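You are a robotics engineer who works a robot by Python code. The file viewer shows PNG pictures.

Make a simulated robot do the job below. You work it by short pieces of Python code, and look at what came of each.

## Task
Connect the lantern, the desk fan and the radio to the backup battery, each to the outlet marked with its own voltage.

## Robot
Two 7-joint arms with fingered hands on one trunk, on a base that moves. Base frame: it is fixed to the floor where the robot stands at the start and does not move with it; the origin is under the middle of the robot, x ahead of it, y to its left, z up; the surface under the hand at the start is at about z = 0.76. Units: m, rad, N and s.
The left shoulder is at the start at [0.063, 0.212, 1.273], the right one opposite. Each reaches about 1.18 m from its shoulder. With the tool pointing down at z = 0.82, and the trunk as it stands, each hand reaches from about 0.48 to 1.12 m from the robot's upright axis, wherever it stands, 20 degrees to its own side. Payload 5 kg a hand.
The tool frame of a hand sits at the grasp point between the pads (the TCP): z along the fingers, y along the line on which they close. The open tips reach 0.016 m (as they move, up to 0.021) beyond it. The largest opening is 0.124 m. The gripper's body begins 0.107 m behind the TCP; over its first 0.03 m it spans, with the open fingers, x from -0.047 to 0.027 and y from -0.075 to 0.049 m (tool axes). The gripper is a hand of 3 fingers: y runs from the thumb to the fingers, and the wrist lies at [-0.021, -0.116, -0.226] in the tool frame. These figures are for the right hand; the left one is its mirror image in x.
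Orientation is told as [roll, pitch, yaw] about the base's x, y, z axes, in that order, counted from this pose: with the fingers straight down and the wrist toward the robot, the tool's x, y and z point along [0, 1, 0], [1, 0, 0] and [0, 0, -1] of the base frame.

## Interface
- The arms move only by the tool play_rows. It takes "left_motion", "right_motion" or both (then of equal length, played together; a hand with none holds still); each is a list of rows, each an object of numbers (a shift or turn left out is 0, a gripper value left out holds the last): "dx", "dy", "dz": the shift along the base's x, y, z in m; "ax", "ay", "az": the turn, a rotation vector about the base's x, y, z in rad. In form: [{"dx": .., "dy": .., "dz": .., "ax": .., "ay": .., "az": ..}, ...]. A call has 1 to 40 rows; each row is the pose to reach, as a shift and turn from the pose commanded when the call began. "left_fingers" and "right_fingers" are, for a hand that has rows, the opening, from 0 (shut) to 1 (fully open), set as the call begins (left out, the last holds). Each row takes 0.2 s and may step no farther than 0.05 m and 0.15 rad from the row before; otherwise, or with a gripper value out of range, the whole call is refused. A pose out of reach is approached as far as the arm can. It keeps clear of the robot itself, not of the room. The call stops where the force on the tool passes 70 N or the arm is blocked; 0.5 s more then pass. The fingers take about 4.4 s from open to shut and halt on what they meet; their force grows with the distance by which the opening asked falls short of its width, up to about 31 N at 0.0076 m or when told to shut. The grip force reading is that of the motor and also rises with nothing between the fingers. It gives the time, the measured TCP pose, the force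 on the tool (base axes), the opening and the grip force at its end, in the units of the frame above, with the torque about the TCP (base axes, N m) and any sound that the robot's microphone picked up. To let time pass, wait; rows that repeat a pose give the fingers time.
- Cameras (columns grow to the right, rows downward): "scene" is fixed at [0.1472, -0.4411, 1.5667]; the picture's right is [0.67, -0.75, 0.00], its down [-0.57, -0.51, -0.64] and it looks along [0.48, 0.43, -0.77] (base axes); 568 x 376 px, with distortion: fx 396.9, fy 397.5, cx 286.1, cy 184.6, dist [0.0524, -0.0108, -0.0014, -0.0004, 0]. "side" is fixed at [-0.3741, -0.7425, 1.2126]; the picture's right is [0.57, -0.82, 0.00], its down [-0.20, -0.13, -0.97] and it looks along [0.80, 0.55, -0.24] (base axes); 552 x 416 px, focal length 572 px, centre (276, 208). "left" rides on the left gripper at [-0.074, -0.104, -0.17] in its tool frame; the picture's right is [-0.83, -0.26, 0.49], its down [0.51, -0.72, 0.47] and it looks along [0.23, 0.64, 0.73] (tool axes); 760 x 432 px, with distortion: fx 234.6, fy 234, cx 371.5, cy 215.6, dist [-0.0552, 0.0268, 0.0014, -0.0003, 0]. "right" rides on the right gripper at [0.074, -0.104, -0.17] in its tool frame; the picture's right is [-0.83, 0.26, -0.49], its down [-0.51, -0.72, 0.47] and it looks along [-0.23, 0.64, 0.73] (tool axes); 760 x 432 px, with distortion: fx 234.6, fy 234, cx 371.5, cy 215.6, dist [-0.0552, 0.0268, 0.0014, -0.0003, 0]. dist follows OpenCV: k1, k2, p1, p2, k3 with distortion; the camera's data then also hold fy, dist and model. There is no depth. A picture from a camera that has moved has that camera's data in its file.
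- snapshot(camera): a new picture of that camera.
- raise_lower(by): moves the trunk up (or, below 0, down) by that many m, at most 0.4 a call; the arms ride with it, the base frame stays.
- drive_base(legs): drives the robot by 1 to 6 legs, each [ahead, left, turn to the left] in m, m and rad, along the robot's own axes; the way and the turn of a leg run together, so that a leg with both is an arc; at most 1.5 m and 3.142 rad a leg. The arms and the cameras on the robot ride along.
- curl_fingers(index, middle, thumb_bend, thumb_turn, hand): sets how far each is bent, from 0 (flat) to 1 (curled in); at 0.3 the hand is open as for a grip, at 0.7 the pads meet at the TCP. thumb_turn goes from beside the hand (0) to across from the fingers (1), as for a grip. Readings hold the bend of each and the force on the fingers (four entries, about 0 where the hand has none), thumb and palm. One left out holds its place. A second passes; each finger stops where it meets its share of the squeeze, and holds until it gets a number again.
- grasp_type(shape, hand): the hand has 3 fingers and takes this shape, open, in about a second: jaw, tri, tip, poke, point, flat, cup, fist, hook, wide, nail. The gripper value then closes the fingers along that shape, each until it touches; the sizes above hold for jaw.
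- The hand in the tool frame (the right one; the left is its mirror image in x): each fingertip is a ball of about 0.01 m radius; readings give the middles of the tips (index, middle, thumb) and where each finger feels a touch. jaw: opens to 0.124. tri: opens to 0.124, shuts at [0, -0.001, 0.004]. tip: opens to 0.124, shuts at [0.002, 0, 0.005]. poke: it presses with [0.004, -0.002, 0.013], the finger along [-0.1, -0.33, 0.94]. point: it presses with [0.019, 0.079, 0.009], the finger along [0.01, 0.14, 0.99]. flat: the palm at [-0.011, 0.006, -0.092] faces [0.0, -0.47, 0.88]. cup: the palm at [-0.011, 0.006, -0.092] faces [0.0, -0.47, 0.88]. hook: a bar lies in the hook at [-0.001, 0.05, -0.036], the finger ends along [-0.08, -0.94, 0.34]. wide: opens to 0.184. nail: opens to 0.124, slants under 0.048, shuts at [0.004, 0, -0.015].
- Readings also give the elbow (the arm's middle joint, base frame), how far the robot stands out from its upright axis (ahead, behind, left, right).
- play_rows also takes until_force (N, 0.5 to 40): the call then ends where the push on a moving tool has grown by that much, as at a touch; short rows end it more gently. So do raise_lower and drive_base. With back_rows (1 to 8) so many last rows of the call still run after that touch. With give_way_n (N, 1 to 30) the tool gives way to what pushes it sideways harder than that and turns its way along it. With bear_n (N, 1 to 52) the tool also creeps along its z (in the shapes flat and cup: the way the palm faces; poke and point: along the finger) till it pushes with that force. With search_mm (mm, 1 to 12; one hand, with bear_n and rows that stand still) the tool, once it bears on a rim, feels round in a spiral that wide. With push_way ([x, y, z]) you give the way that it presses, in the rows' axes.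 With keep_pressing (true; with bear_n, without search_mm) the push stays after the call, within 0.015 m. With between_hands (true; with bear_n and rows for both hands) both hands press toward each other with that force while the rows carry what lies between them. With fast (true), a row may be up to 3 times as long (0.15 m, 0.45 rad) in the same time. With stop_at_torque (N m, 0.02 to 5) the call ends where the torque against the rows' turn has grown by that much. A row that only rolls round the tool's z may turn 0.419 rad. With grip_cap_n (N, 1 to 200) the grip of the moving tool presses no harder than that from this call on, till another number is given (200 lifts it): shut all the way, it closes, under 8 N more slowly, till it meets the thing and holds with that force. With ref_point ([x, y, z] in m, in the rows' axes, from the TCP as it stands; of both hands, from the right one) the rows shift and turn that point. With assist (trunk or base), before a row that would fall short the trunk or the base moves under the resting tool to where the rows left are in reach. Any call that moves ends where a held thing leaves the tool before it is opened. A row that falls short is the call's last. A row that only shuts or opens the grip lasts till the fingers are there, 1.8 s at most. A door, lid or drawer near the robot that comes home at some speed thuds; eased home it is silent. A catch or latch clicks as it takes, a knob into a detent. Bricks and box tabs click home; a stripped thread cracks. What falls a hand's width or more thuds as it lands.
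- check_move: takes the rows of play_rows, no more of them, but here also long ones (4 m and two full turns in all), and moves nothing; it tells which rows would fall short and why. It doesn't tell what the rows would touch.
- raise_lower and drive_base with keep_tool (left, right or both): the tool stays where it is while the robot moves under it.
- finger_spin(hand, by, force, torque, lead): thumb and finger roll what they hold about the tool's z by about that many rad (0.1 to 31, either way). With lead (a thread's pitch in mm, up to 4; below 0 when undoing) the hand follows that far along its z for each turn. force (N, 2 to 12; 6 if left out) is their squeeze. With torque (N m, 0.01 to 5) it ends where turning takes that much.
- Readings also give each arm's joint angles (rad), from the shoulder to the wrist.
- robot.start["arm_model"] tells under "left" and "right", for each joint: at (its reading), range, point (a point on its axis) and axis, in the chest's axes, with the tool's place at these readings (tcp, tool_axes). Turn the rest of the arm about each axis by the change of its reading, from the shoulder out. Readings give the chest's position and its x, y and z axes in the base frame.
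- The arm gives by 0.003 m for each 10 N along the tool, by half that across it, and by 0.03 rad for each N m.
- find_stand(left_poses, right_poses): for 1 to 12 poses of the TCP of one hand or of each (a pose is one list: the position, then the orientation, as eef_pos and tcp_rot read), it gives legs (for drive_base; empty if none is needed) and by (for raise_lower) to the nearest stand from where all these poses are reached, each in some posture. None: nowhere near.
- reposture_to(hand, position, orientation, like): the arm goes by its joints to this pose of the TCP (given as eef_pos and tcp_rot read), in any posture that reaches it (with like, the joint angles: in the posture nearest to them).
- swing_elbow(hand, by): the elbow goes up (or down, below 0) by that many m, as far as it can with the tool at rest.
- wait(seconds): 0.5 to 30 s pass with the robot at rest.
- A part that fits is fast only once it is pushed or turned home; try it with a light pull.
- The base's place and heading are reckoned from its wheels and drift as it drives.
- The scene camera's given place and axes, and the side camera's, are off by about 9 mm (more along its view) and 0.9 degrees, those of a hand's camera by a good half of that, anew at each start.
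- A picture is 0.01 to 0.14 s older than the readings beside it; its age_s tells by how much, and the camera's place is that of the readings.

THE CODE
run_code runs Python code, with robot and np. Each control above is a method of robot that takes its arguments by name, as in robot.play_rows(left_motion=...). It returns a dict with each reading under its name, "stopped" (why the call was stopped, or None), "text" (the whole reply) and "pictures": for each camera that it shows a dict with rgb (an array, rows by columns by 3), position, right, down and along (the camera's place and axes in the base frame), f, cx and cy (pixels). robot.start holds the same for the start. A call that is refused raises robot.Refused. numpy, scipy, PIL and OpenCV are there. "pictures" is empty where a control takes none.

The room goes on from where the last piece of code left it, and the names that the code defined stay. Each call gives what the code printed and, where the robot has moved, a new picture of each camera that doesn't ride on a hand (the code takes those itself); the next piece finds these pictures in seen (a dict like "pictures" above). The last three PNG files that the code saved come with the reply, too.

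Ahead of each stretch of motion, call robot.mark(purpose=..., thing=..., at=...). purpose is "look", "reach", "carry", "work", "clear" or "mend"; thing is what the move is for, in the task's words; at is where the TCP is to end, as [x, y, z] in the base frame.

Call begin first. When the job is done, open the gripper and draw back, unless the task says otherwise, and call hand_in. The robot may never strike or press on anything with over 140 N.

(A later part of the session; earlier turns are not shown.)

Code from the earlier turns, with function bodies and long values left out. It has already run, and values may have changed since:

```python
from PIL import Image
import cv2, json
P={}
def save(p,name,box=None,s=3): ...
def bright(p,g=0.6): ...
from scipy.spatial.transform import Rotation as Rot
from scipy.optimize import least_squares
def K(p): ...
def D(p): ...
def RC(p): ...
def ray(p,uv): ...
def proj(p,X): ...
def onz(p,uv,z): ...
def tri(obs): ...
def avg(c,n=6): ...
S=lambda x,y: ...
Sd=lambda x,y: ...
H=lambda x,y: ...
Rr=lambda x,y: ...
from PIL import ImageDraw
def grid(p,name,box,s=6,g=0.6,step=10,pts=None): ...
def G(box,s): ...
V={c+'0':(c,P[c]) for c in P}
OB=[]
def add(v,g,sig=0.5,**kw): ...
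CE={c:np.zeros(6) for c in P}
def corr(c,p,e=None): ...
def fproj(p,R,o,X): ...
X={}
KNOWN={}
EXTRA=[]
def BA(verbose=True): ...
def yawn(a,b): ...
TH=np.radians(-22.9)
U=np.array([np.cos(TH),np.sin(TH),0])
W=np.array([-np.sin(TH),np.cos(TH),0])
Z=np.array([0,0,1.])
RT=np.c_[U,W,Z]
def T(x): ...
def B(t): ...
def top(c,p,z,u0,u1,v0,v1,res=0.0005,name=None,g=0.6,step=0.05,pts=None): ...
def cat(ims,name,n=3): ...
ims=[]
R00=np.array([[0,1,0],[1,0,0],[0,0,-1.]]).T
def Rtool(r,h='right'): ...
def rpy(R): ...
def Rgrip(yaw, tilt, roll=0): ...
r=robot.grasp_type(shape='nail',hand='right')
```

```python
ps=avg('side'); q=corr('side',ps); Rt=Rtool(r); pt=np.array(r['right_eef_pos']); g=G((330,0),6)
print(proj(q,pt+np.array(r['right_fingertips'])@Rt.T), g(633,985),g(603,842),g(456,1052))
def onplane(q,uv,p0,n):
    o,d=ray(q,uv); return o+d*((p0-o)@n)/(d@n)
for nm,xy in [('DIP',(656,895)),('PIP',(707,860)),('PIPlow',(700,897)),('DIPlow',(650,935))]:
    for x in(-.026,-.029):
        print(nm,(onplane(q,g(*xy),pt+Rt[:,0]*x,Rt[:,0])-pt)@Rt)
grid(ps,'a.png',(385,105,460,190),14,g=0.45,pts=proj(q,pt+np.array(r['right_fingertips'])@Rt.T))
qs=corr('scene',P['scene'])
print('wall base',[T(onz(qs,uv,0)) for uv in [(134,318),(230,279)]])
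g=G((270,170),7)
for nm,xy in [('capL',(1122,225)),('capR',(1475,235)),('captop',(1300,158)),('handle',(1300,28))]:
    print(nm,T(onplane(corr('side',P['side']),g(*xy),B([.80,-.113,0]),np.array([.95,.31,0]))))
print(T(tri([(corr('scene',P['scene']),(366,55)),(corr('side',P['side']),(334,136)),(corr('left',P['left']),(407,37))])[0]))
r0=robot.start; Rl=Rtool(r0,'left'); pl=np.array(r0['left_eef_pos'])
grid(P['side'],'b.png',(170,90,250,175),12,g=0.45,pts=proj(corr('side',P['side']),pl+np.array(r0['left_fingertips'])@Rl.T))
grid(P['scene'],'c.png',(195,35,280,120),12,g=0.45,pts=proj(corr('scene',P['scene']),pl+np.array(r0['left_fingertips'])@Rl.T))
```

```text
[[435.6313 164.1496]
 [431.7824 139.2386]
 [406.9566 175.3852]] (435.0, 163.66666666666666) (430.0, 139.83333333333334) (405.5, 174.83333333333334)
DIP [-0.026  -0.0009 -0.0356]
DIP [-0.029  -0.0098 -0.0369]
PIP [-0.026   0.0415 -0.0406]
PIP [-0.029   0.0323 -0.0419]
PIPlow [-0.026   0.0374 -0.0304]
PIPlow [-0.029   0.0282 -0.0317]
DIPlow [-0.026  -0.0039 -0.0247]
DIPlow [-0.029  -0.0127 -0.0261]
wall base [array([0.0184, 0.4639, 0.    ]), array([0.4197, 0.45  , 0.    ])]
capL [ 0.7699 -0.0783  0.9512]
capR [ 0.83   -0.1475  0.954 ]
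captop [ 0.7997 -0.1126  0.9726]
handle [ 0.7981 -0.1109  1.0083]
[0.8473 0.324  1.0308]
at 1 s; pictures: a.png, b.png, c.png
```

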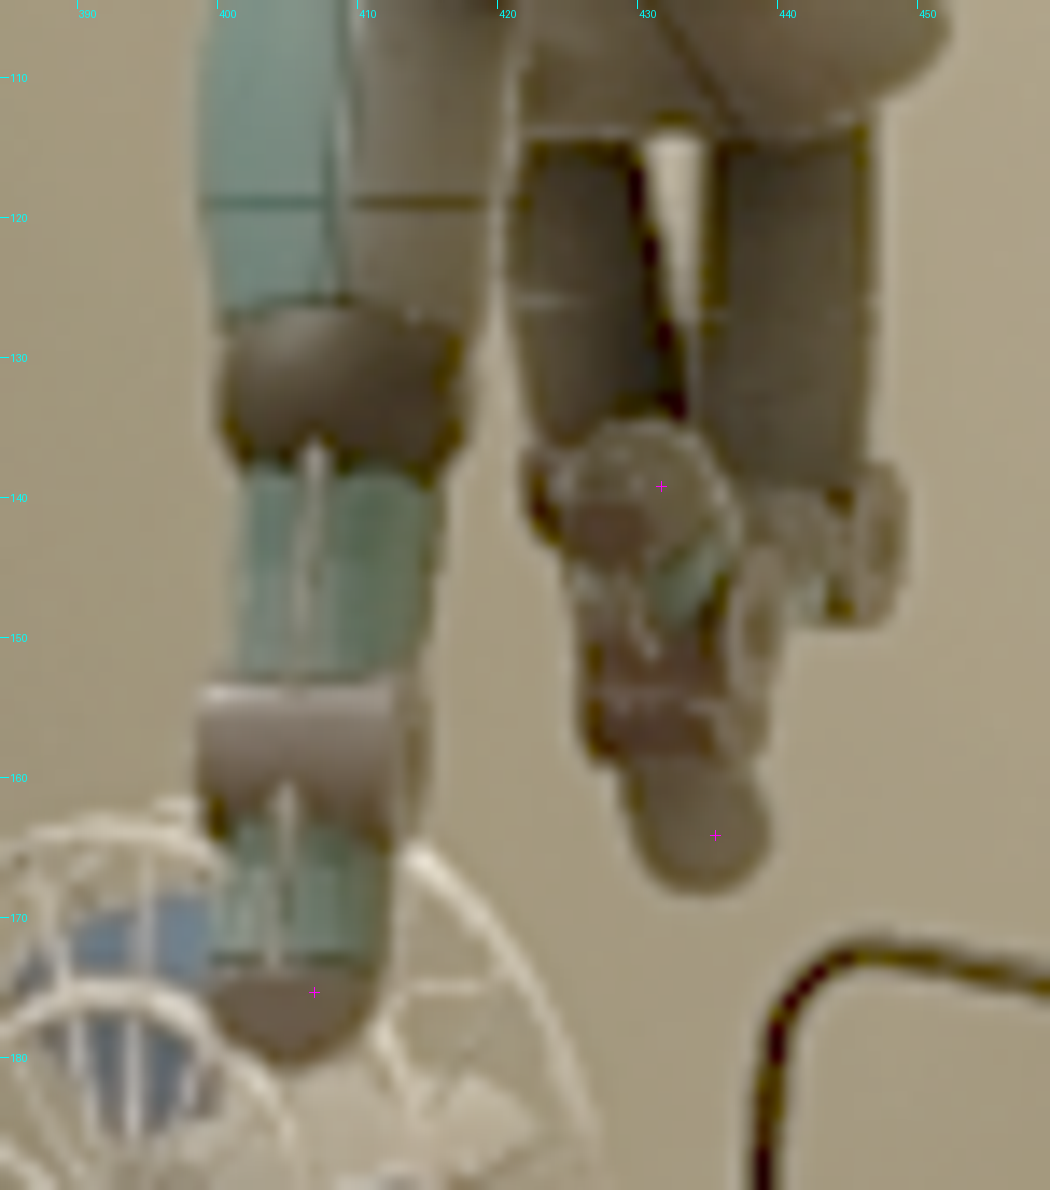

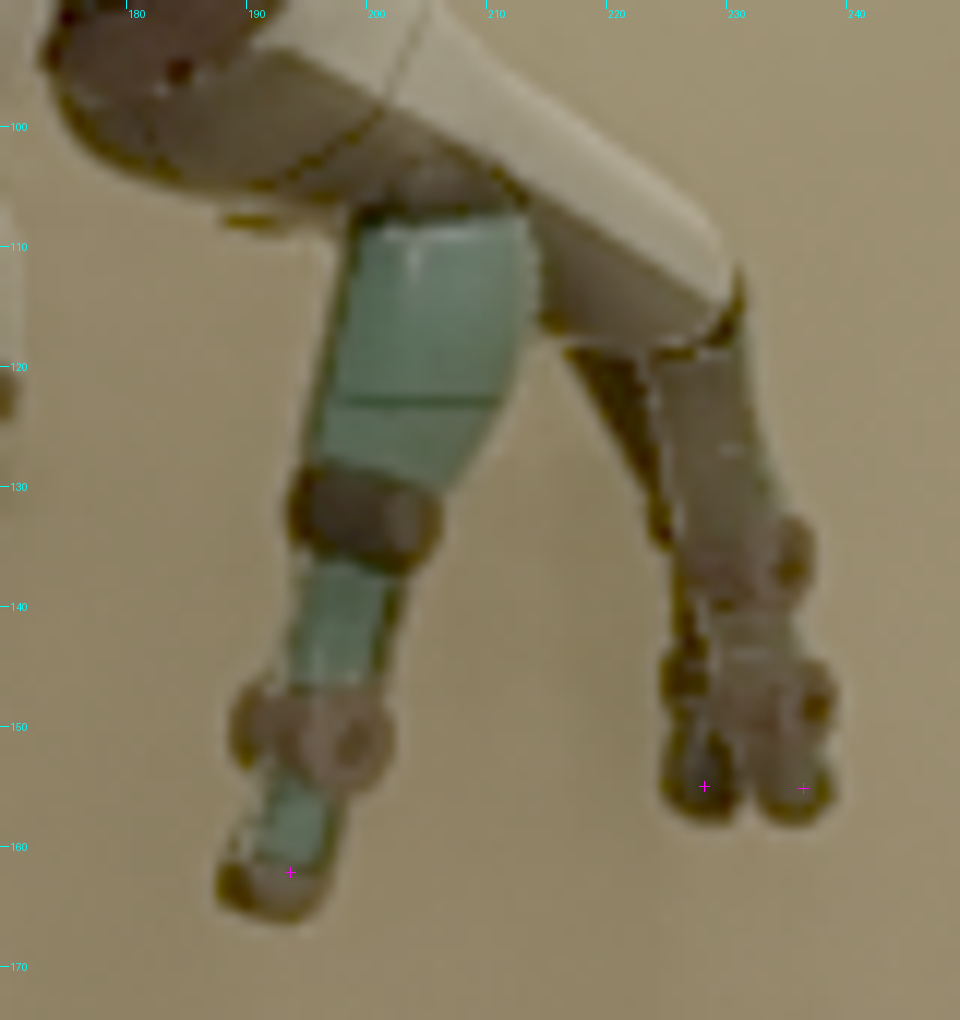

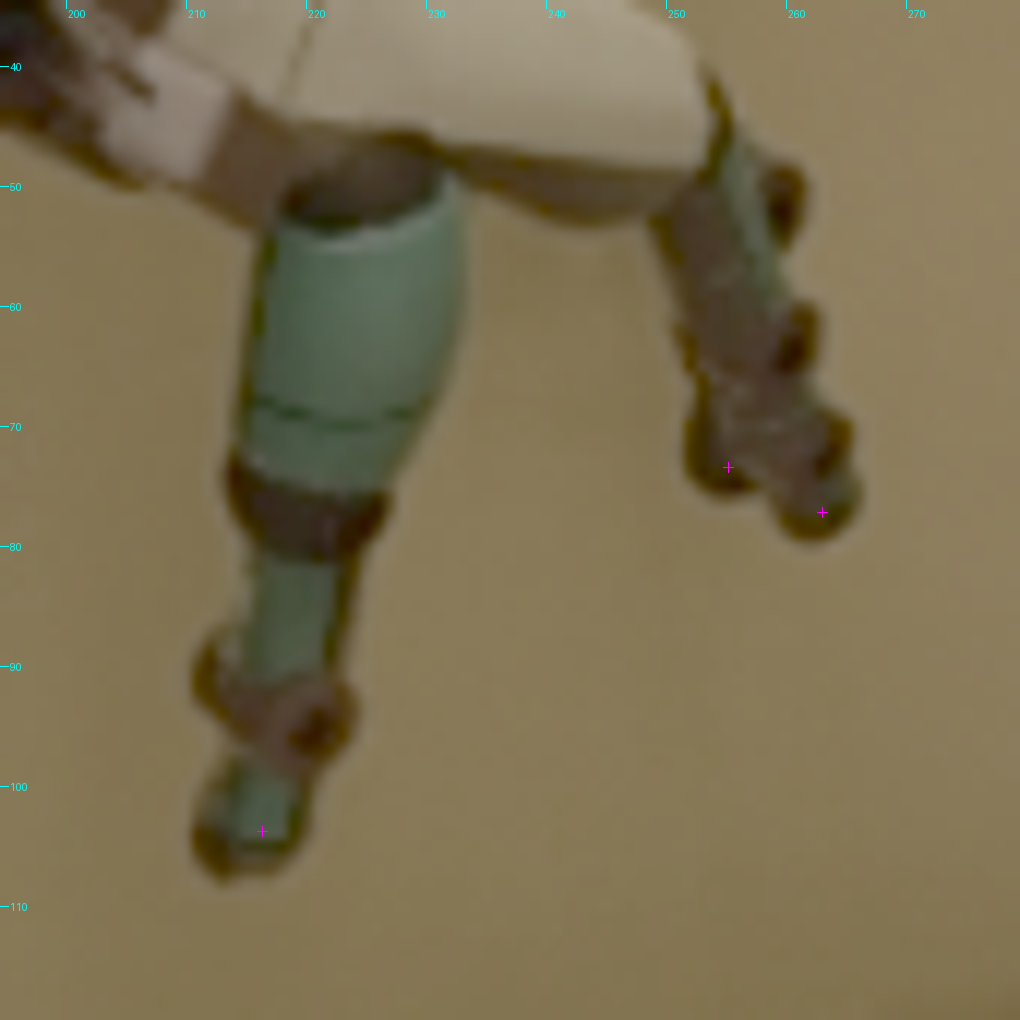

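```python
V['side1']=('side',ps)
for n,t_ in zip(['Li','Lm','Lt'],pl+np.array(r0['left_fingertips'])@Rl.T): KNOWN[n]=(t_,.0007)
for n,t_ in zip(['Ri','Rm','Rt'],pt+np.array(r['right_fingertips'])@Rt.T): KNOWN[n]=(t_,.0007)
add('side1',G((385,105),14),.4,Ri=(699,828),Rm=(636,487),Rt=(286,992))
add('side0',G((170,90),12),.4,Lm=(704,785),Li=(795,788),Lt=(281,875))
add('scene0',G((195,35),12),.4,Lm=(727,458),Li=(815,500),Lt=(258,826))
BA(False)
for n in ['radio','b5','b9','b12','fan','lan','y2t','tFL']: print(n,T(X[n]))
AM=robot.start['arm_model']
def fk(h,qv,rd):
    m=AM[h]; R=np.eye(3); t=np.zeros(3); pts=[]
    for i in range(7):
        p_=np.array(m['point'][i]); pts.append(R@p_+t)
        Ri=Rot.from_rotvec(np.array(m['axis'][i])*(qv[i]-m['at'][i])).as_matrix()
        t=t+R@(p_-Ri@p_); R=R@Ri
    C=np.array(rd['chest axes']).T; c=np.array(rd['chest position'])
    return c+C@(R@m['tcp']+t), C@R@np.array(m['tool_axes']).T, c+np.array(pts)@C.T
print(fk('left',r['left_joint angles'],r)[:2])
def rows_of(poses,p0,R0):
    out=[]
    for p_,R_ in poses:
        d=p_-p0; a=Rot.from_matrix(R_@R0.T).as_rotvec()
        out.append(dict(zip(['dx','dy','dz','ax','ay','az'],map(float,np.r_[d,a]))))
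    return out
seq=[([.666,.245,.76],-12),([.745,.151,.795],0),([.675,.114,.76],-14),([.745,.2615,.795],0),([.578,-.02,.76],-85),([.745,.206,.795],0),([.476,-.033,.76],-85),([.735,-.113,.795],0),([.65,.015,.76],-14),([.745,.037,.795],0),([.69,.342,.76],-12),([.765,.332,.795],0)]
L=rows_of([(B(t),Rgrip(y,28)) for t,y in seq],pl,Rl)
Rp=rows_of([(B([.65,-.5,1.05]),Rt)]*len(seq),pt,Rt)
print(robot.check_move(left_motion=L,right_motion=Rp)['text'])
Rr_=rows_of([(B(t),Rgrip(y,40)) for t,y in seq],pt,Rt)
Lp=rows_of([(pl+[0,0,.3],Rl)]*len(seq),pl,Rl)
print(robot.check_move(left_motion=Lp,right_motion=Rr_)['text'])
def ik(h,q0,p_,R_,rd,n=12):
    qv=np.array(q0,float); rg=np.array(AM[h]['range']); pa,Ra,_=fk(h,qv,rd); rv=Rot.from_matrix(R_@Ra.T).as_rotvec()
    for s in np.linspace(0,1,n+1)[1:]:
        pg=pa+(p_-pa)*s; Rg=Rot.from_rotvec(rv*s).as_matrix()@Ra; qp=np.clip(qv,rg[:,0]+1e-4,rg[:,1]-1e-4)
        def f(x):
            a,b,_=fk(h,x,rd); return np.r_[a-pg,.3*Rot.from_matrix(b@Rg.T).as_rotvec(),.003*(x-qp)]
        qv=least_squares(f,qp,bounds=(rg[:,0],rg[:,1])).x
    return qv
qv=r['left_joint angles']
for t,y in seq:
    qv=ik('left',qv,B(t),Rgrip(y,28),r,6); a,b,pts=fk('left',qv,r); print(t,qv.round(2),'elbow',T(pts[3]).round(2),'wrist',T(pts[5]).round(2))
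```

```text
scene0 rms 0.19 []
side0 rms 0.24 []
left0 rms 0.35 []
right0 rms 0.27 []
side1 rms 0.12 []
scene [ 0.0009  0.0022 -0.008  -0.008   0.0045  0.0149]
side [ 0.0014  0.0014  0.0031 -0.0057 -0.0061  0.008 ]
left [ 0.0014  0.0006 -0.0045 -0.0007  0.0036  0.0019]
right [ 0.0025 -0.0003  0.0044  0.0024  0.002  -0.0166]
radio [0.7805 0.3296 0.8014]
b5 [0.7609 0.2593 0.8013]
b9 [0.7609 0.2042 0.8013]
b12 [0.7608 0.149  0.8013]
fan [0.7617 0.0343 0.8015]
lan [ 0.7495 -0.1152  0.8013]
y2t [0.6893 0.2372 0.766 ]
tFL [0.3919 0.449  0.7604]
(array([0.6414, 0.1397, 0.9975]), array([[ 0.0008,  1.    , -0.0015],
       [ 1.    , -0.0007, -0.0006],
       [-0.0006, -0.0015, -1.    ]]))
every row is in reach
left fingertips at the last pose, as now bent (base frame): [[0.87, 0.07, 0.795], [0.85, 0.079, 0.782], [0.806, -0.058, 0.793]]
right fingertips at the last pose, as now bent (base frame): [[0.471, -0.712, 1.047], [0.4, -0.726, 1.102], [0.332, -0.713, 1.049]]
right hand would fall short: row 1, 2, 4, 5, 6, 7, 8, 11, 12 (row 1: joint 1, 2 at its end (1 is at the shoulder); short by 0.059 m and 0.14 rad; another posture of the arm reaches the last pose; with assist the robot looks for a place from which the rows are in reach)
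left fingertips at the last pose, as now bent (base frame): [[0.713, 0.131, 1.295], [0.713, 0.156, 1.294], [0.57, 0.14, 1.297]]
right fingertips at the last pose, as now bent (base frame): [[0.861, 0.069, 0.792], [0.811, 0.014, 0.843], [0.807, -0.058, 0.794]]
[0.666, 0.245, 0.76] [ 0.52 -0.24 -0.37  1.78 -0.71 -1.34  1.41] elbow [0.1  0.13 0.82] wrist [0.52 0.16 0.95]
[0.745, 0.151, 0.795] [ 0.71 -0.4  -0.49  1.47 -0.91 -1.53  1.74] elbow [0.2  0.09 0.87] wrist [0.62 0.04 0.98]
[0.675, 0.114, 0.76] [ 0.53 -0.28 -0.6   1.69 -0.8  -1.43  1.59] elbow [0.11 0.11 0.82] wrist [0.53 0.03 0.95]
[0.745, 0.2615, 0.795] [ 0.75 -0.29 -0.38  1.54 -0.79 -1.49  1.64] elbow [0.2  0.15 0.85] wrist [0.62 0.15 0.98]
[0.578, -0.02, 0.76] [ 0.62  0.09 -0.81  1.92  0.21 -1.19  0.74] elbow [0.08 0.28 0.81] wrist [0.45 0.09 0.95]
[0.745, 0.206, 0.795] [ 0.75 -0.31 -0.47  1.52 -0.81 -1.54  1.72] elbow [0.2  0.14 0.85] wrist [0.62 0.09 0.98]
[0.476, -0.033, 0.76] [ 0.51  0.22 -0.92  2.12  0.11 -1.21  0.87] elbow [0.   0.32 0.8 ] wrist [0.35 0.08 0.95]
[0.735, -0.113, 0.795] [ 1.35 -0.4  -1.53  1.08  0.2  -1.91  2.7 ] elbow [0.38 0.15 1.02] wrist [ 0.61 -0.23  0.98]
[0.65, 0.015, 0.76] [ 1.34  0.02 -1.63  1.64  0.18 -1.87  2.63] elbow [0.33 0.34 0.98] wrist [ 0.5  -0.07  0.95]
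[0.745, 0.037, 0.795] [ 1.39 -0.12 -1.5   1.34  0.23 -1.9   2.65] elbow [0.37 0.29 1.01] wrist [ 0.62 -0.08  0.98]
[0.69, 0.342, 0.76] [ 1.41  0.52 -1.52  1.72  0.25 -1.5   2.45] elbow [0.23 0.55 1.04] wrist [0.54 0.25 0.95]
[0.765, 0.332, 0.795] [ 1.47  0.34 -1.45  1.49  0.31 -1.64  2.5 ] elbow [0.3  0.49 1.04] wrist [0.64 0.22 0.98]
at 1 s; pictures: scene, side
```

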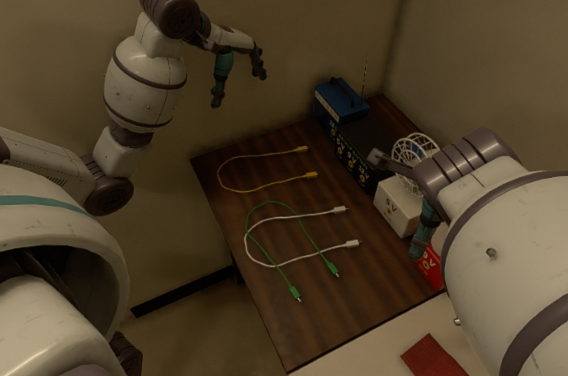

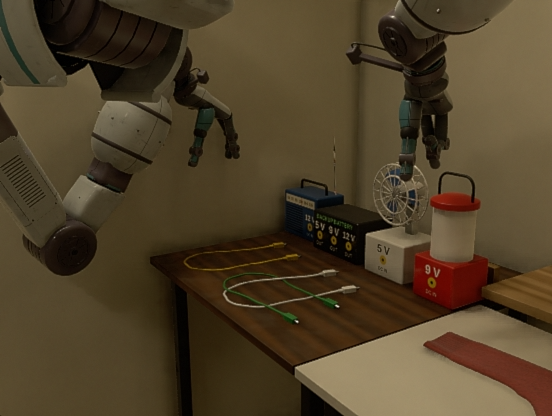

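```python
from scipy.interpolate import PchipInterpolator, CubicSpline
CMD={'left':(pl.copy(),Rl.copy()),'right':(pt.copy(),Rt.copy())}
LAST=[r]
def pose(h='left',rd=None):
    rd=rd or LAST[0]; return np.array(rd[h+'_eef_pos']),Rtool(rd,h)
def rep(rd,h='left'):
    p_,R_=pose(h,rd); ft=np.array(rd[h+'_fingertips']); mid=(ft[0]+ft[2])/2
    print('t',rd['time'],'stop',rd['stopped'],'| tcp',T(p_),'cmd-meas',T(CMD[h][0]-p_),'rot',np.degrees(T(Rot.from_matrix(CMD[h][1]@R_.T).as_rotvec())).round(2))
    print('  pinch',T(p_+R_@mid),'tips',ft[0],ft[2],'open',rd[h+'_opening'],'grip',rd[h+'_finger_force'],rd[h+'_finger forces'])
    print('  F',T(rd[h+'_force']).round(1),'M',T(rd[h+'_moment']).round(2),'elbow',T(rd[h+'_elbow']).round(3),'q',rd[h+'_joint angles'])
    std=set(robot.start.keys())
    for k in rd:
        if k not in std: print('  ',k,rd[k])
def path(p0,R0,wps,v=0.16,w=0.6,n=None):
    Ps=np.array([p0]+[a for a,b in wps]); Rv=np.array([np.zeros(3)]+[Rot.from_matrix(b@R0.T).as_rotvec() for a,b in wps])
    seg=np.maximum(np.maximum(np.linalg.norm(np.diff(Ps,axis=0),axis=1)/v,np.linalg.norm(np.diff(Rv,axis=0),axis=1)/w),1e-4)
    s=np.r_[0,np.cumsum(seg)]; f=PchipInterpolator(s,np.c_[Ps,Rv])
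    n=n or max(2,int(np.ceil(s[-1]*1.3/.2)))
    while True:
        x=np.arange(0,n+1)/n; e=.45*x+.55*(3*x*x-2*x**3); Y=f(e*s[-1]); d=np.diff(Y,axis=0)
        if np.linalg.norm(d[:,:3],axis=1).max()<.048 and np.linalg.norm(d[:,3:],axis=1).max()<.145: break
        n+=1
    return [(y[:3],Rot.from_rotvec(y[3:]).as_matrix()@R0) for y in Y[1:]]
def play(poses,h='left',other=None,quiet=False,**kw):
    a={h+'_motion':rows_of(poses,*CMD[h])}
    o='right' if h=='left' else 'left'
    if other: a[o+'_motion']=rows_of(other,*CMD[o])
    rd=robot.play_rows(**a,**kw); LAST[0]=rd
    CMD[h]=poses[-1]
    if other: CMD[o]=other[-1]
    if not quiet: rep(rd,h)
    if rd['stopped'] or 'bear_n' in kw or 'give_way_n' in kw: CMD[h]=pose(h,rd)
    return rd
def go(wps,h='left',v=0.16,w=0.6,n=None,hold=0,**kw):
    ps_=path(*CMD[h],wps,v,w,n); return play(ps_+[ps_[-1]]*hold,h,**kw)
PIN=np.array([-0.004,0,-0.015]); TILT=27
def at(t,R_,pt_=None): return (B(t)-R_@(PIN if pt_ is None else pt_),R_)
tg=at([.664,.2428,.815],Rgrip(-12,TILT))
robot.mark(purpose='reach',thing='yellow cable plug',at=tg[0].tolist())
LAST[0]=robot.grasp_type(shape='nail',hand='left')
pp=path(*CMD['left'],[tg],n=16)
rd=play(pp[:5],left_fingers=0.2)
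if T(rd['left_elbow'])[1]<0.362 and not rd['stopped']:
    rd=play(pp[5:])
p1=avg('left'); save(bright(p1,.8),'a.png',None,2)
```

```text
t 3.3 stop None | tcp [0.5717 0.3425 0.9453] cmd-meas [ 0.0009 -0.0003  0.0007] rot [ 0.09 -0.09 -0.22]
  pinch [0.5691 0.3391 0.9611] tips [-0.0037  0.0269 -0.0148] [-0.0024 -0.0337 -0.0167] open 0.0422 grip 0.0 [0.1, 0.0, 0.1, 0.0, 0.0, 0.0]
  F [-0.2 -0.3  0.7] M [ 0.    0.07 -0.02] elbow [0.135 0.384 0.852] q [0.817, 0.218, -0.398, 2.189, 0.017, -1.855, 0.724]
   left joints allow a turn about the tool's z of [4.363, -0.873]
at 3 s; pictures: scene, side, a.png
```

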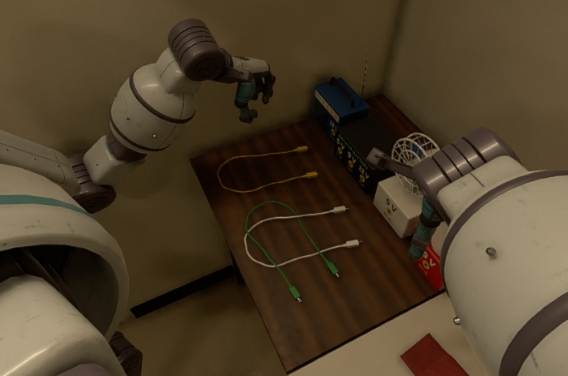

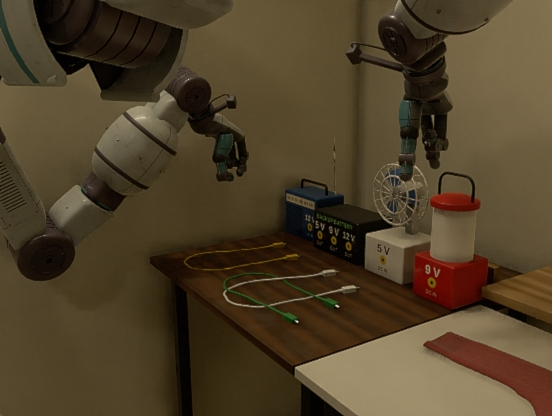

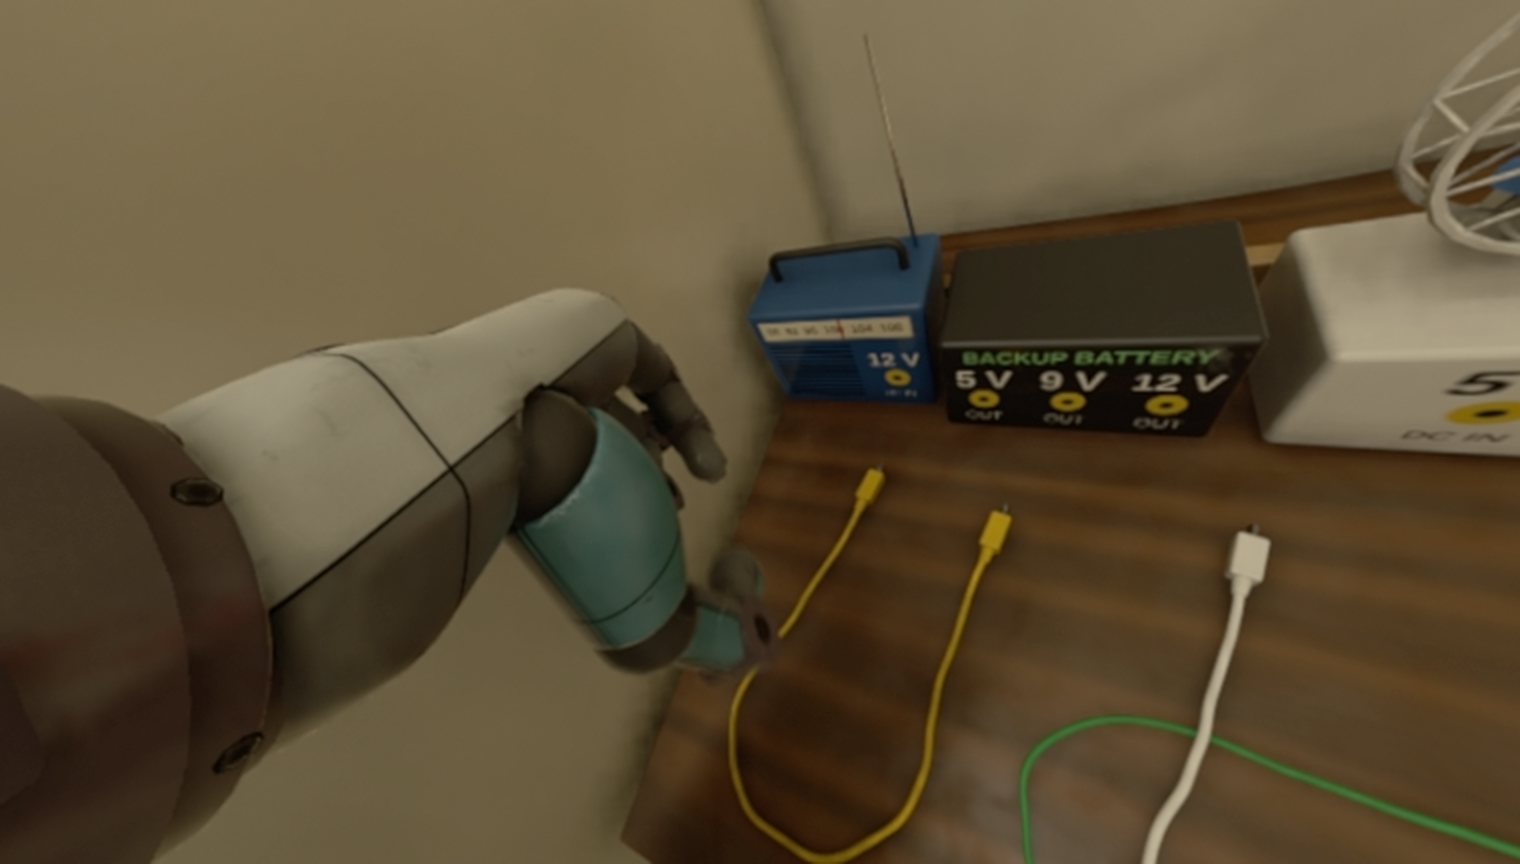

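```python
rd=robot.snapshot(camera='left'); print(rd['text'])
q0=np.array(r['left_joint angles']); q1=np.array(LAST[0]['left_joint angles'])
a1,b1,_=fk('left',q1,r)
qv=ik('left',q0,a1,b1,r,5); print('minnorm',qv,T(fk('left',qv,r)[2][3]),'actual',q1,T(fk('left',q1,r)[2][3]))
qv=q1
for a_,b_ in pp[5:]:
    qv=ik('left',qv,a_,b_,r,1); print(qv.round(2),T(fk('left',qv,r)[2][3]).round(3))
# wall corner
def hline(c,uv,p=None):
    o,d=ray(corr(c,p or P[c]),uv); return T(o)[:2],T(d)[:2]/np.linalg.norm(T(d)[:2])
ls=[hline('scene',(398,30)),hline('side',(358,140)),hline('left',(362,60)),hline('right',(272,30))]
A=sum(np.eye(2)-np.outer(d,d) for o,d in ls); b=sum((np.eye(2)-np.outer(d,d))@o for o,d in ls); print('corner',np.linalg.solve(A,b))
grid(P['scene'],'a.png',(110,240,260,340),8,g=.45)
p1=avg('left'); grid(p1,'b.png',(310,190,420,350),8,g=.55)
grid(avg('side'),'c.png',(180,90,270,190),10,g=.5)
```

```text
taken
minnorm [ 0.7539  0.0388 -0.2748  2.189  -0.1298 -1.8435  0.5126] [0.1459 0.3015 0.8306] actual [ 0.817  0.218 -0.398  2.189  0.017 -1.855  0.724] [0.1354 0.3851 0.8505]
[ 0.8   0.19 -0.42  2.17 -0.05 -1.82  0.79] [0.134 0.369 0.844]
[ 0.77  0.16 -0.44  2.14 -0.12 -1.79  0.87] [0.13  0.35  0.836]
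[ 0.75  0.13 -0.46  2.11 -0.19 -1.75  0.94] [0.126 0.332 0.83 ]
[ 0.72  0.09 -0.47  2.08 -0.26 -1.72  1.03] [0.123 0.313 0.825]
[ 0.7   0.06 -0.49  2.04 -0.33 -1.68  1.11] [0.121 0.294 0.821]
[ 0.68  0.03 -0.5   2.   -0.39 -1.65  1.19] [0.12  0.276 0.818]
[ 0.67 -0.   -0.51  1.96 -0.44 -1.63  1.27] [0.119 0.259 0.816]
[ 0.66 -0.03 -0.52  1.92 -0.49 -1.6   1.35] [0.119 0.244 0.815]
[ 0.65 -0.06 -0.52  1.88 -0.53 -1.58  1.42] [0.12  0.231 0.814]
[ 0.64 -0.08 -0.52  1.85 -0.56 -1.57  1.47] [0.121 0.221 0.815]
[ 0.64 -0.1  -0.53  1.83 -0.59 -1.55  1.52] [0.122 0.213 0.815]
corner [1.0584 0.4679]
at 4 s; pictures: a.png, b.png, c.png
```

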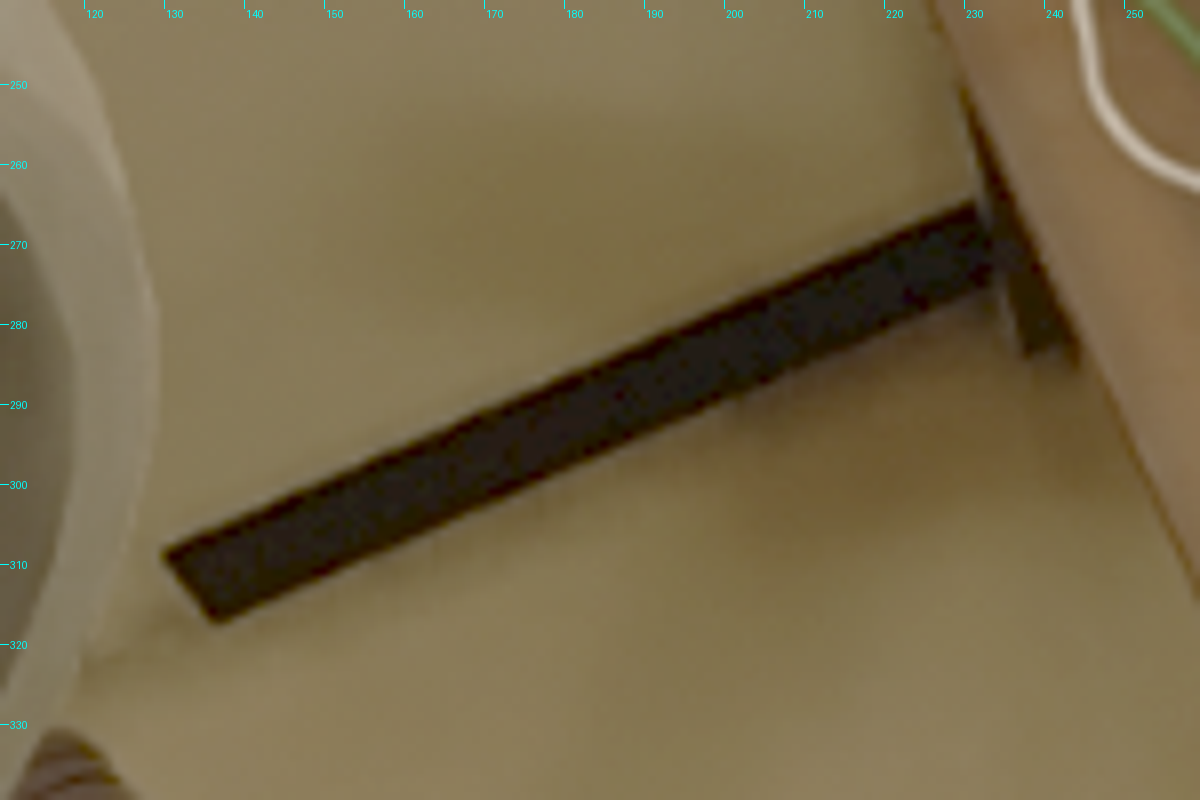

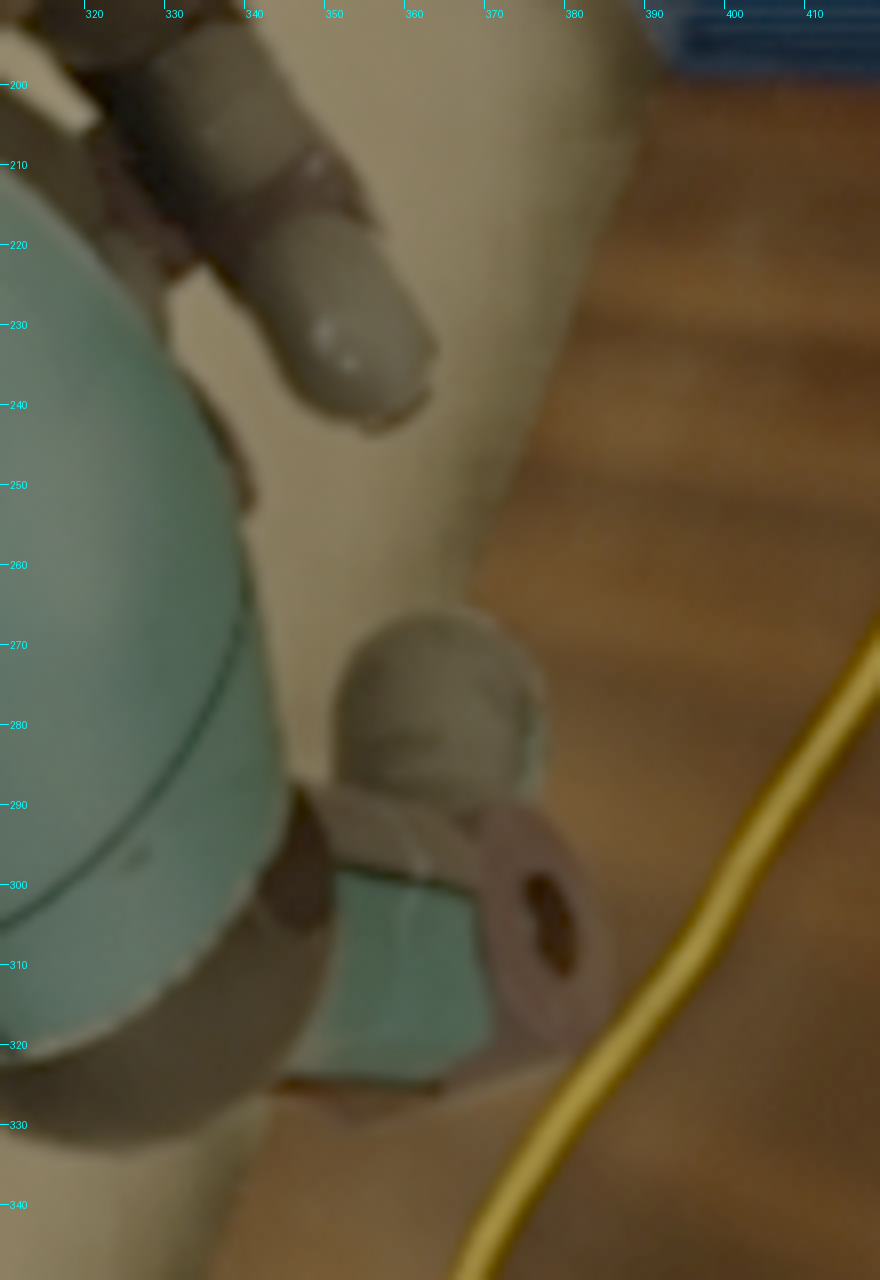

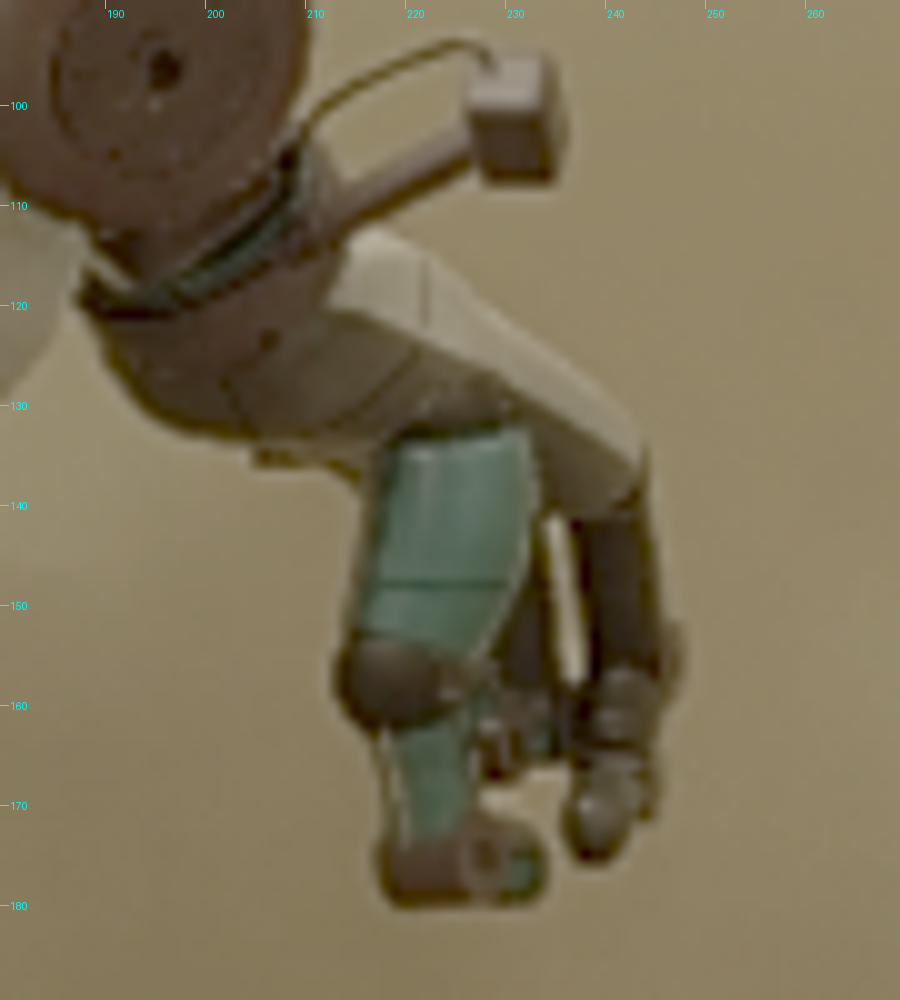

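```python
V['left1']=('left',p1)
robot.mark(purpose='reach',thing='yellow cable plug',at=tg[0].tolist())
d=-0.25*W
rd=robot.drive_base(legs=[[float(d[0]),float(d[1]),0.0]]); LAST[0]=rd; print(rd['text'])
CMD['left']=pose('left'); CMD['right']=pose('right'); rep(rd)
p2=avg('left'); pr2=avg('right')
save(bright(p2,.8),'a.png',None,2); save(bright(pr2,.8),'b.png',None,2)
```

```text
time: 6.5
left_eef_pos: [0.5631, -0.1275, 0.9448]
left_tcp_rot: [-0.128, -0.041, 0.268]
left_force: [-0.3, 0.7, 0.0]
left_moment: [-0.02, 0.02, -0.02]
left_opening: 0.0244
left_finger_force: 0.1
left_shape: nail
left_bend: [0.72, 0.93, 0.5, 1.0]
left_finger forces: [0.0, 0.1, 0.1, 0.1, 0.0, 0.0]
left_fingertips: [[-0.0047, 0.0228, -0.0142], [0.0133, -0.0046, -0.0564], [-0.0031, -0.0228, -0.017]]
left_joint angles: [0.815, 0.218, -0.398, 2.189, 0.017, -1.854, 0.723]
left_elbow: [0.1779, 0.0752, 0.8527]
right_eef_pos: [0.4785, -0.6151, 1.0367]
right_tcp_rot: [-0.003, 0.001, 0.01]
right_force: [-0.3, -0.5, -0.7]
right_moment: [0.0, -0.02, 0.04]
right_opening: 0.119
right_finger_force: 0.0
right_shape: nail
right_bend: [0.32, 0.93, 0.3, 0.97]
right_finger forces: [0.0, 0.0, 0.0, 0.0, 0.0, 0.0]
right_fingertips: [[0.0012, 0.0673, 0.003], [-0.0125, -0.0038, -0.0573], [-0.0003, -0.072, 0.0012]]
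right_joint angles: [0.244, 1.918, -0.04, 2.302, 1.07, -0.768, 1.094]
right_elbow: [0.0342, -0.8882, 1.4253]
trunk travel left (down, up): [-0.465, 0.099]
robot x, y, heading: [-0.0951, -0.2288, 0.006]
stands out: [0.734, 0.26, 0.382, 0.755]
chest position: [-0.0506, -0.2252, 1.2808]
chest axes: [[0.9125, 0.007, -0.4091], [-0.0082, 1.0, -0.0011], [0.4091, 0.0043, 0.9125]]
t 6.5 stop None | tcp [0.5683 0.1017 0.9448] cmd-meas [0. 0. 0.] rot [0. 0. 0.]
  pinch [0.569  0.0998 0.9608] tips [-0.0047  0.0228 -0.0142] [-0.0031 -0.0228 -0.017 ] open 0.0244 grip 0.1 [0.0, 0.1, 0.1, 0.1, 0.0, 0.0]
  F [-0.5  0.5  0. ] M [-0.03  0.01 -0.02] elbow [0.135 0.138 0.853] q [0.815, 0.218, -0.398, 2.189, 0.017, -1.854, 0.723]
at 7 s; pictures: scene, side, a.png, b.png
```

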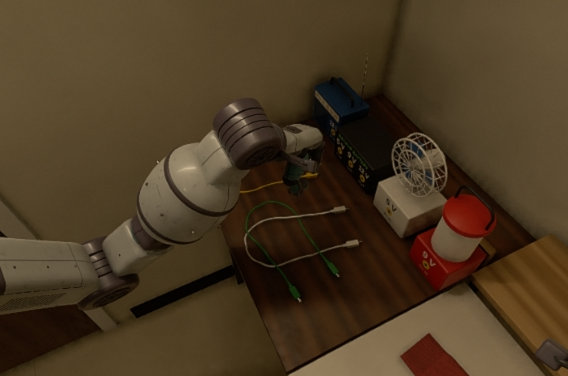

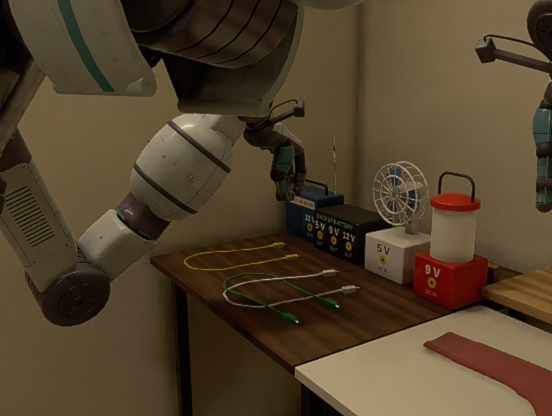

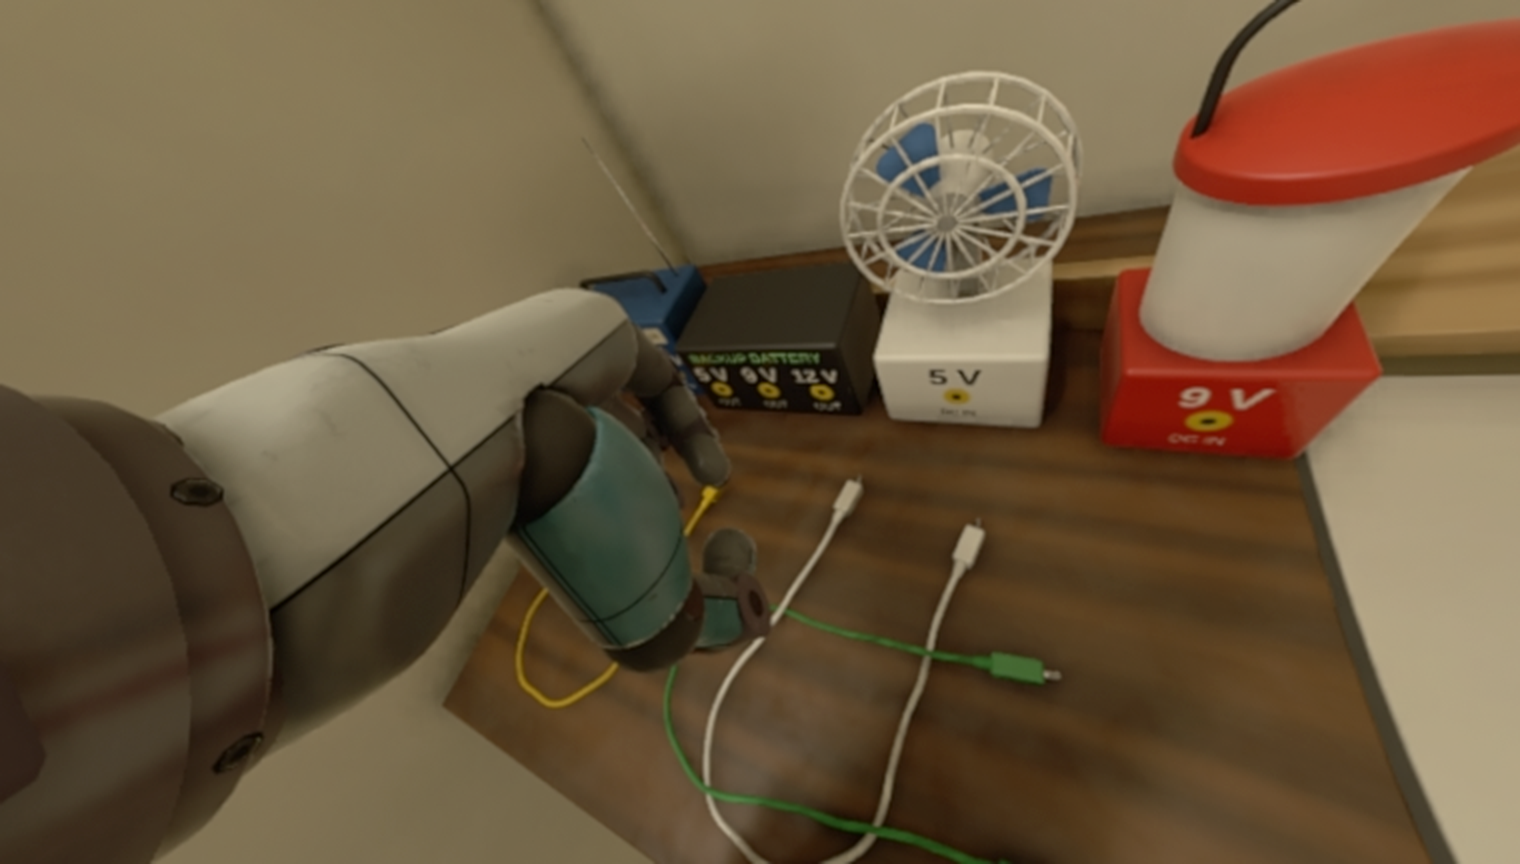

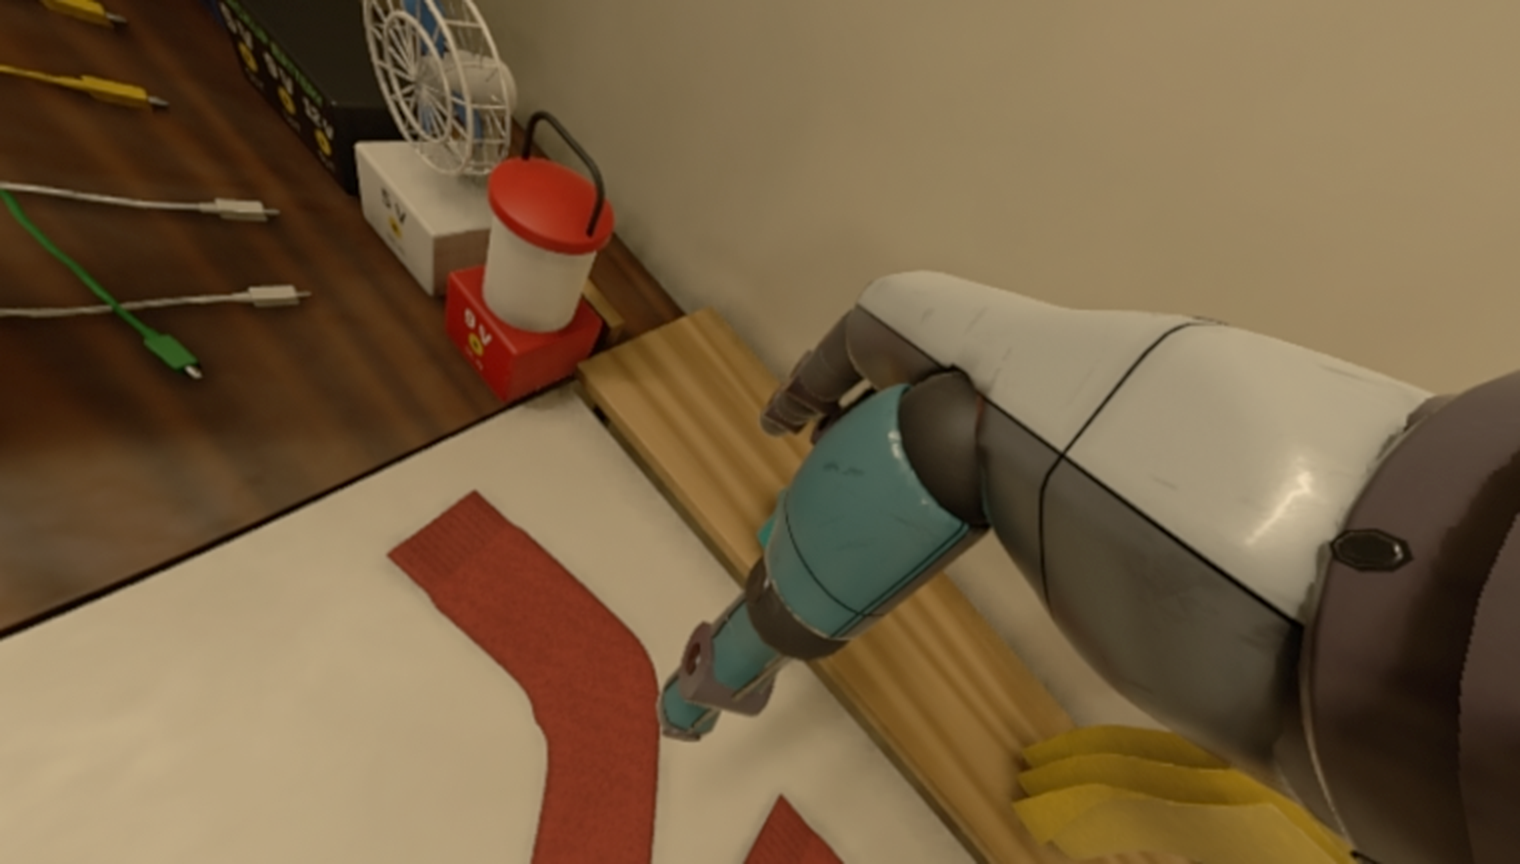

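```python
DR=np.zeros(3)
for p in (P['left'],P['right'],p1): p['pre']=True
def drift(dr): return Rot.from_rotvec([0,0,dr[2]]).as_matrix(),np.array([dr[0],dr[1],0])
def corr(c,p,e=None):
    e=CE[c] if e is None else e
    R=RC(p); q=dict(p); o=np.array(p['position'])+R@e[:3]; R2=R@Rot.from_rotvec(e[3:]).as_matrix()
    if c in('scene','side') or p.get('pre'):
        Rd,td=drift(DR); o=Rd@o+td; R2=Rd@R2
    q['position']=o; q['right'],q['down'],q['along']=R2.T
    return q
def face(c,p,X0,half=0.016,res=0.0002):
    q=corr(c,p); s=np.arange(-half,half+1e-9,res); a,b=np.meshgrid(-s,-s)
    Xs=X0+a.ravel()[:,None]*W+b.ravel()[:,None]*Z
    uv=fproj(q,RC(q),q['position'],Xs).astype(np.float32)
    return cv2.remap(p['rgb'],uv[:,0].reshape(a.shape),uv[:,1].reshape(a.shape),cv2.INTER_CUBIC),a,b
def ringfind(c,p,X0,show=None):
    X1=X0.copy()
    for it in range(6):
        im,a,b=face(c,p,X1); f=im.astype(float); rr=np.hypot(a,b)
        y=np.minimum(f[...,0],f[...,1]*1.25)-f[...,2]*1.75
        top_=np.percentile(y[rr<.012],90); w=np.clip((y-.35*top_)/(.3*top_),0,1)
        w=np.where(rr<(.006 if it>1 else 0),1,w)*(rr<.0135)
        X1=X1+W*(w*a).sum()/w.sum()+Z*(w*b).sum()/w.sum()
    if show is not None:
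        I=Image.fromarray(bright(im,.7)); d=ImageDraw.Draw(I); d.ellipse([30,30,130,130],outline='cyan'); d.ellipse([66,66,94,94],outline='cyan'); show.append(I)
    return proj(corr(c,p),X1),T(X1-X0)
def addrings(v,names,sig=.25,show=None):
    for n in names:
        uv,d=ringfind(*V[v],X[n],show); print(v,n,uv.round(2),(d*1000).round(1))
        OB[:]=[o for o in OB if not(o[0]==v and o[1]==n)]; OB.append((v,n,uv,sig))
p2=avg('left'); pr2=avg('right')
V['left2']=('left',p2); V['right2']=('right',pr2)
sh=[]
addrings('left0',['radio','b5','b9','b12','fan'],show=sh);addrings('left1',['radio','b5','b9','b12'],show=sh);addrings('left2',['b5','b9','b12','fan','lan'],show=sh);addrings('right2',['b9','b12','fan','lan'],.4,show=sh)
cat(sh,'a.png',6)
grid(p2,'b.png',(400,90,700,350),5,pts=proj(corr('left',p2),[X[n] for n in ['w1t','w2t','g1t','hub','fTL','fTR','lTR','lTL']]))
grid(p1,'c.png',(370,130,680,300),5,pts=proj(corr('left',p1),[X[n] for n in ['y1t','y2t','w1t','bTL','bTR','rTL']]))
```

```text
left0 radio [449.14 173.14] [-0.  -0.1 -0.4]
left0 b5 [489.56 171.25] [-0.  -0.  -0.2]
left0 b9 [524.46 162.57] [-0.   0.1  0.2]
left0 b12 [563.78 152.7 ] [-0.   0.7  0.8]
left0 fan [674.15 124.71] [0.  0.8 0.5]
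left1 radio [448.08 188.4 ] [ 0.   0.  -2.1]
left1 b5 [491.28 198.95] [ 0. -0. -2.]
left1 b9 [533.1  200.43] [ 0.  -0.1 -1.7]
left1 b12 [582.36 201.95] [ 0.   0.3 -0.9]
left2 b5 [360.48 194.07] [-0.   7.  -5.6]
left2 b9 [383.89 194.69] [-0.   5.5 -4.5]
left2 b12 [410.34 195.65] [ 0.   4.6 -4. ]
left2 fan [477.85 197.75] [ 0.   2.8 -3.1]
left2 lan [603.66 210.03] [ 0.   2.1 -1.3]
right2 b9 [143.09  49.65] [-0.   8.9 -5.5]
right2 b12 [161.18  70.75] [-0.   7.8 -4.9]
right2 fan [197.08 113.25] [-0.   6.8 -4.6]
right2 lan [237.48 171.72] [-0.   4.8 -1.8]
at 7 s; pictures: a.png, b.png, c.png
```

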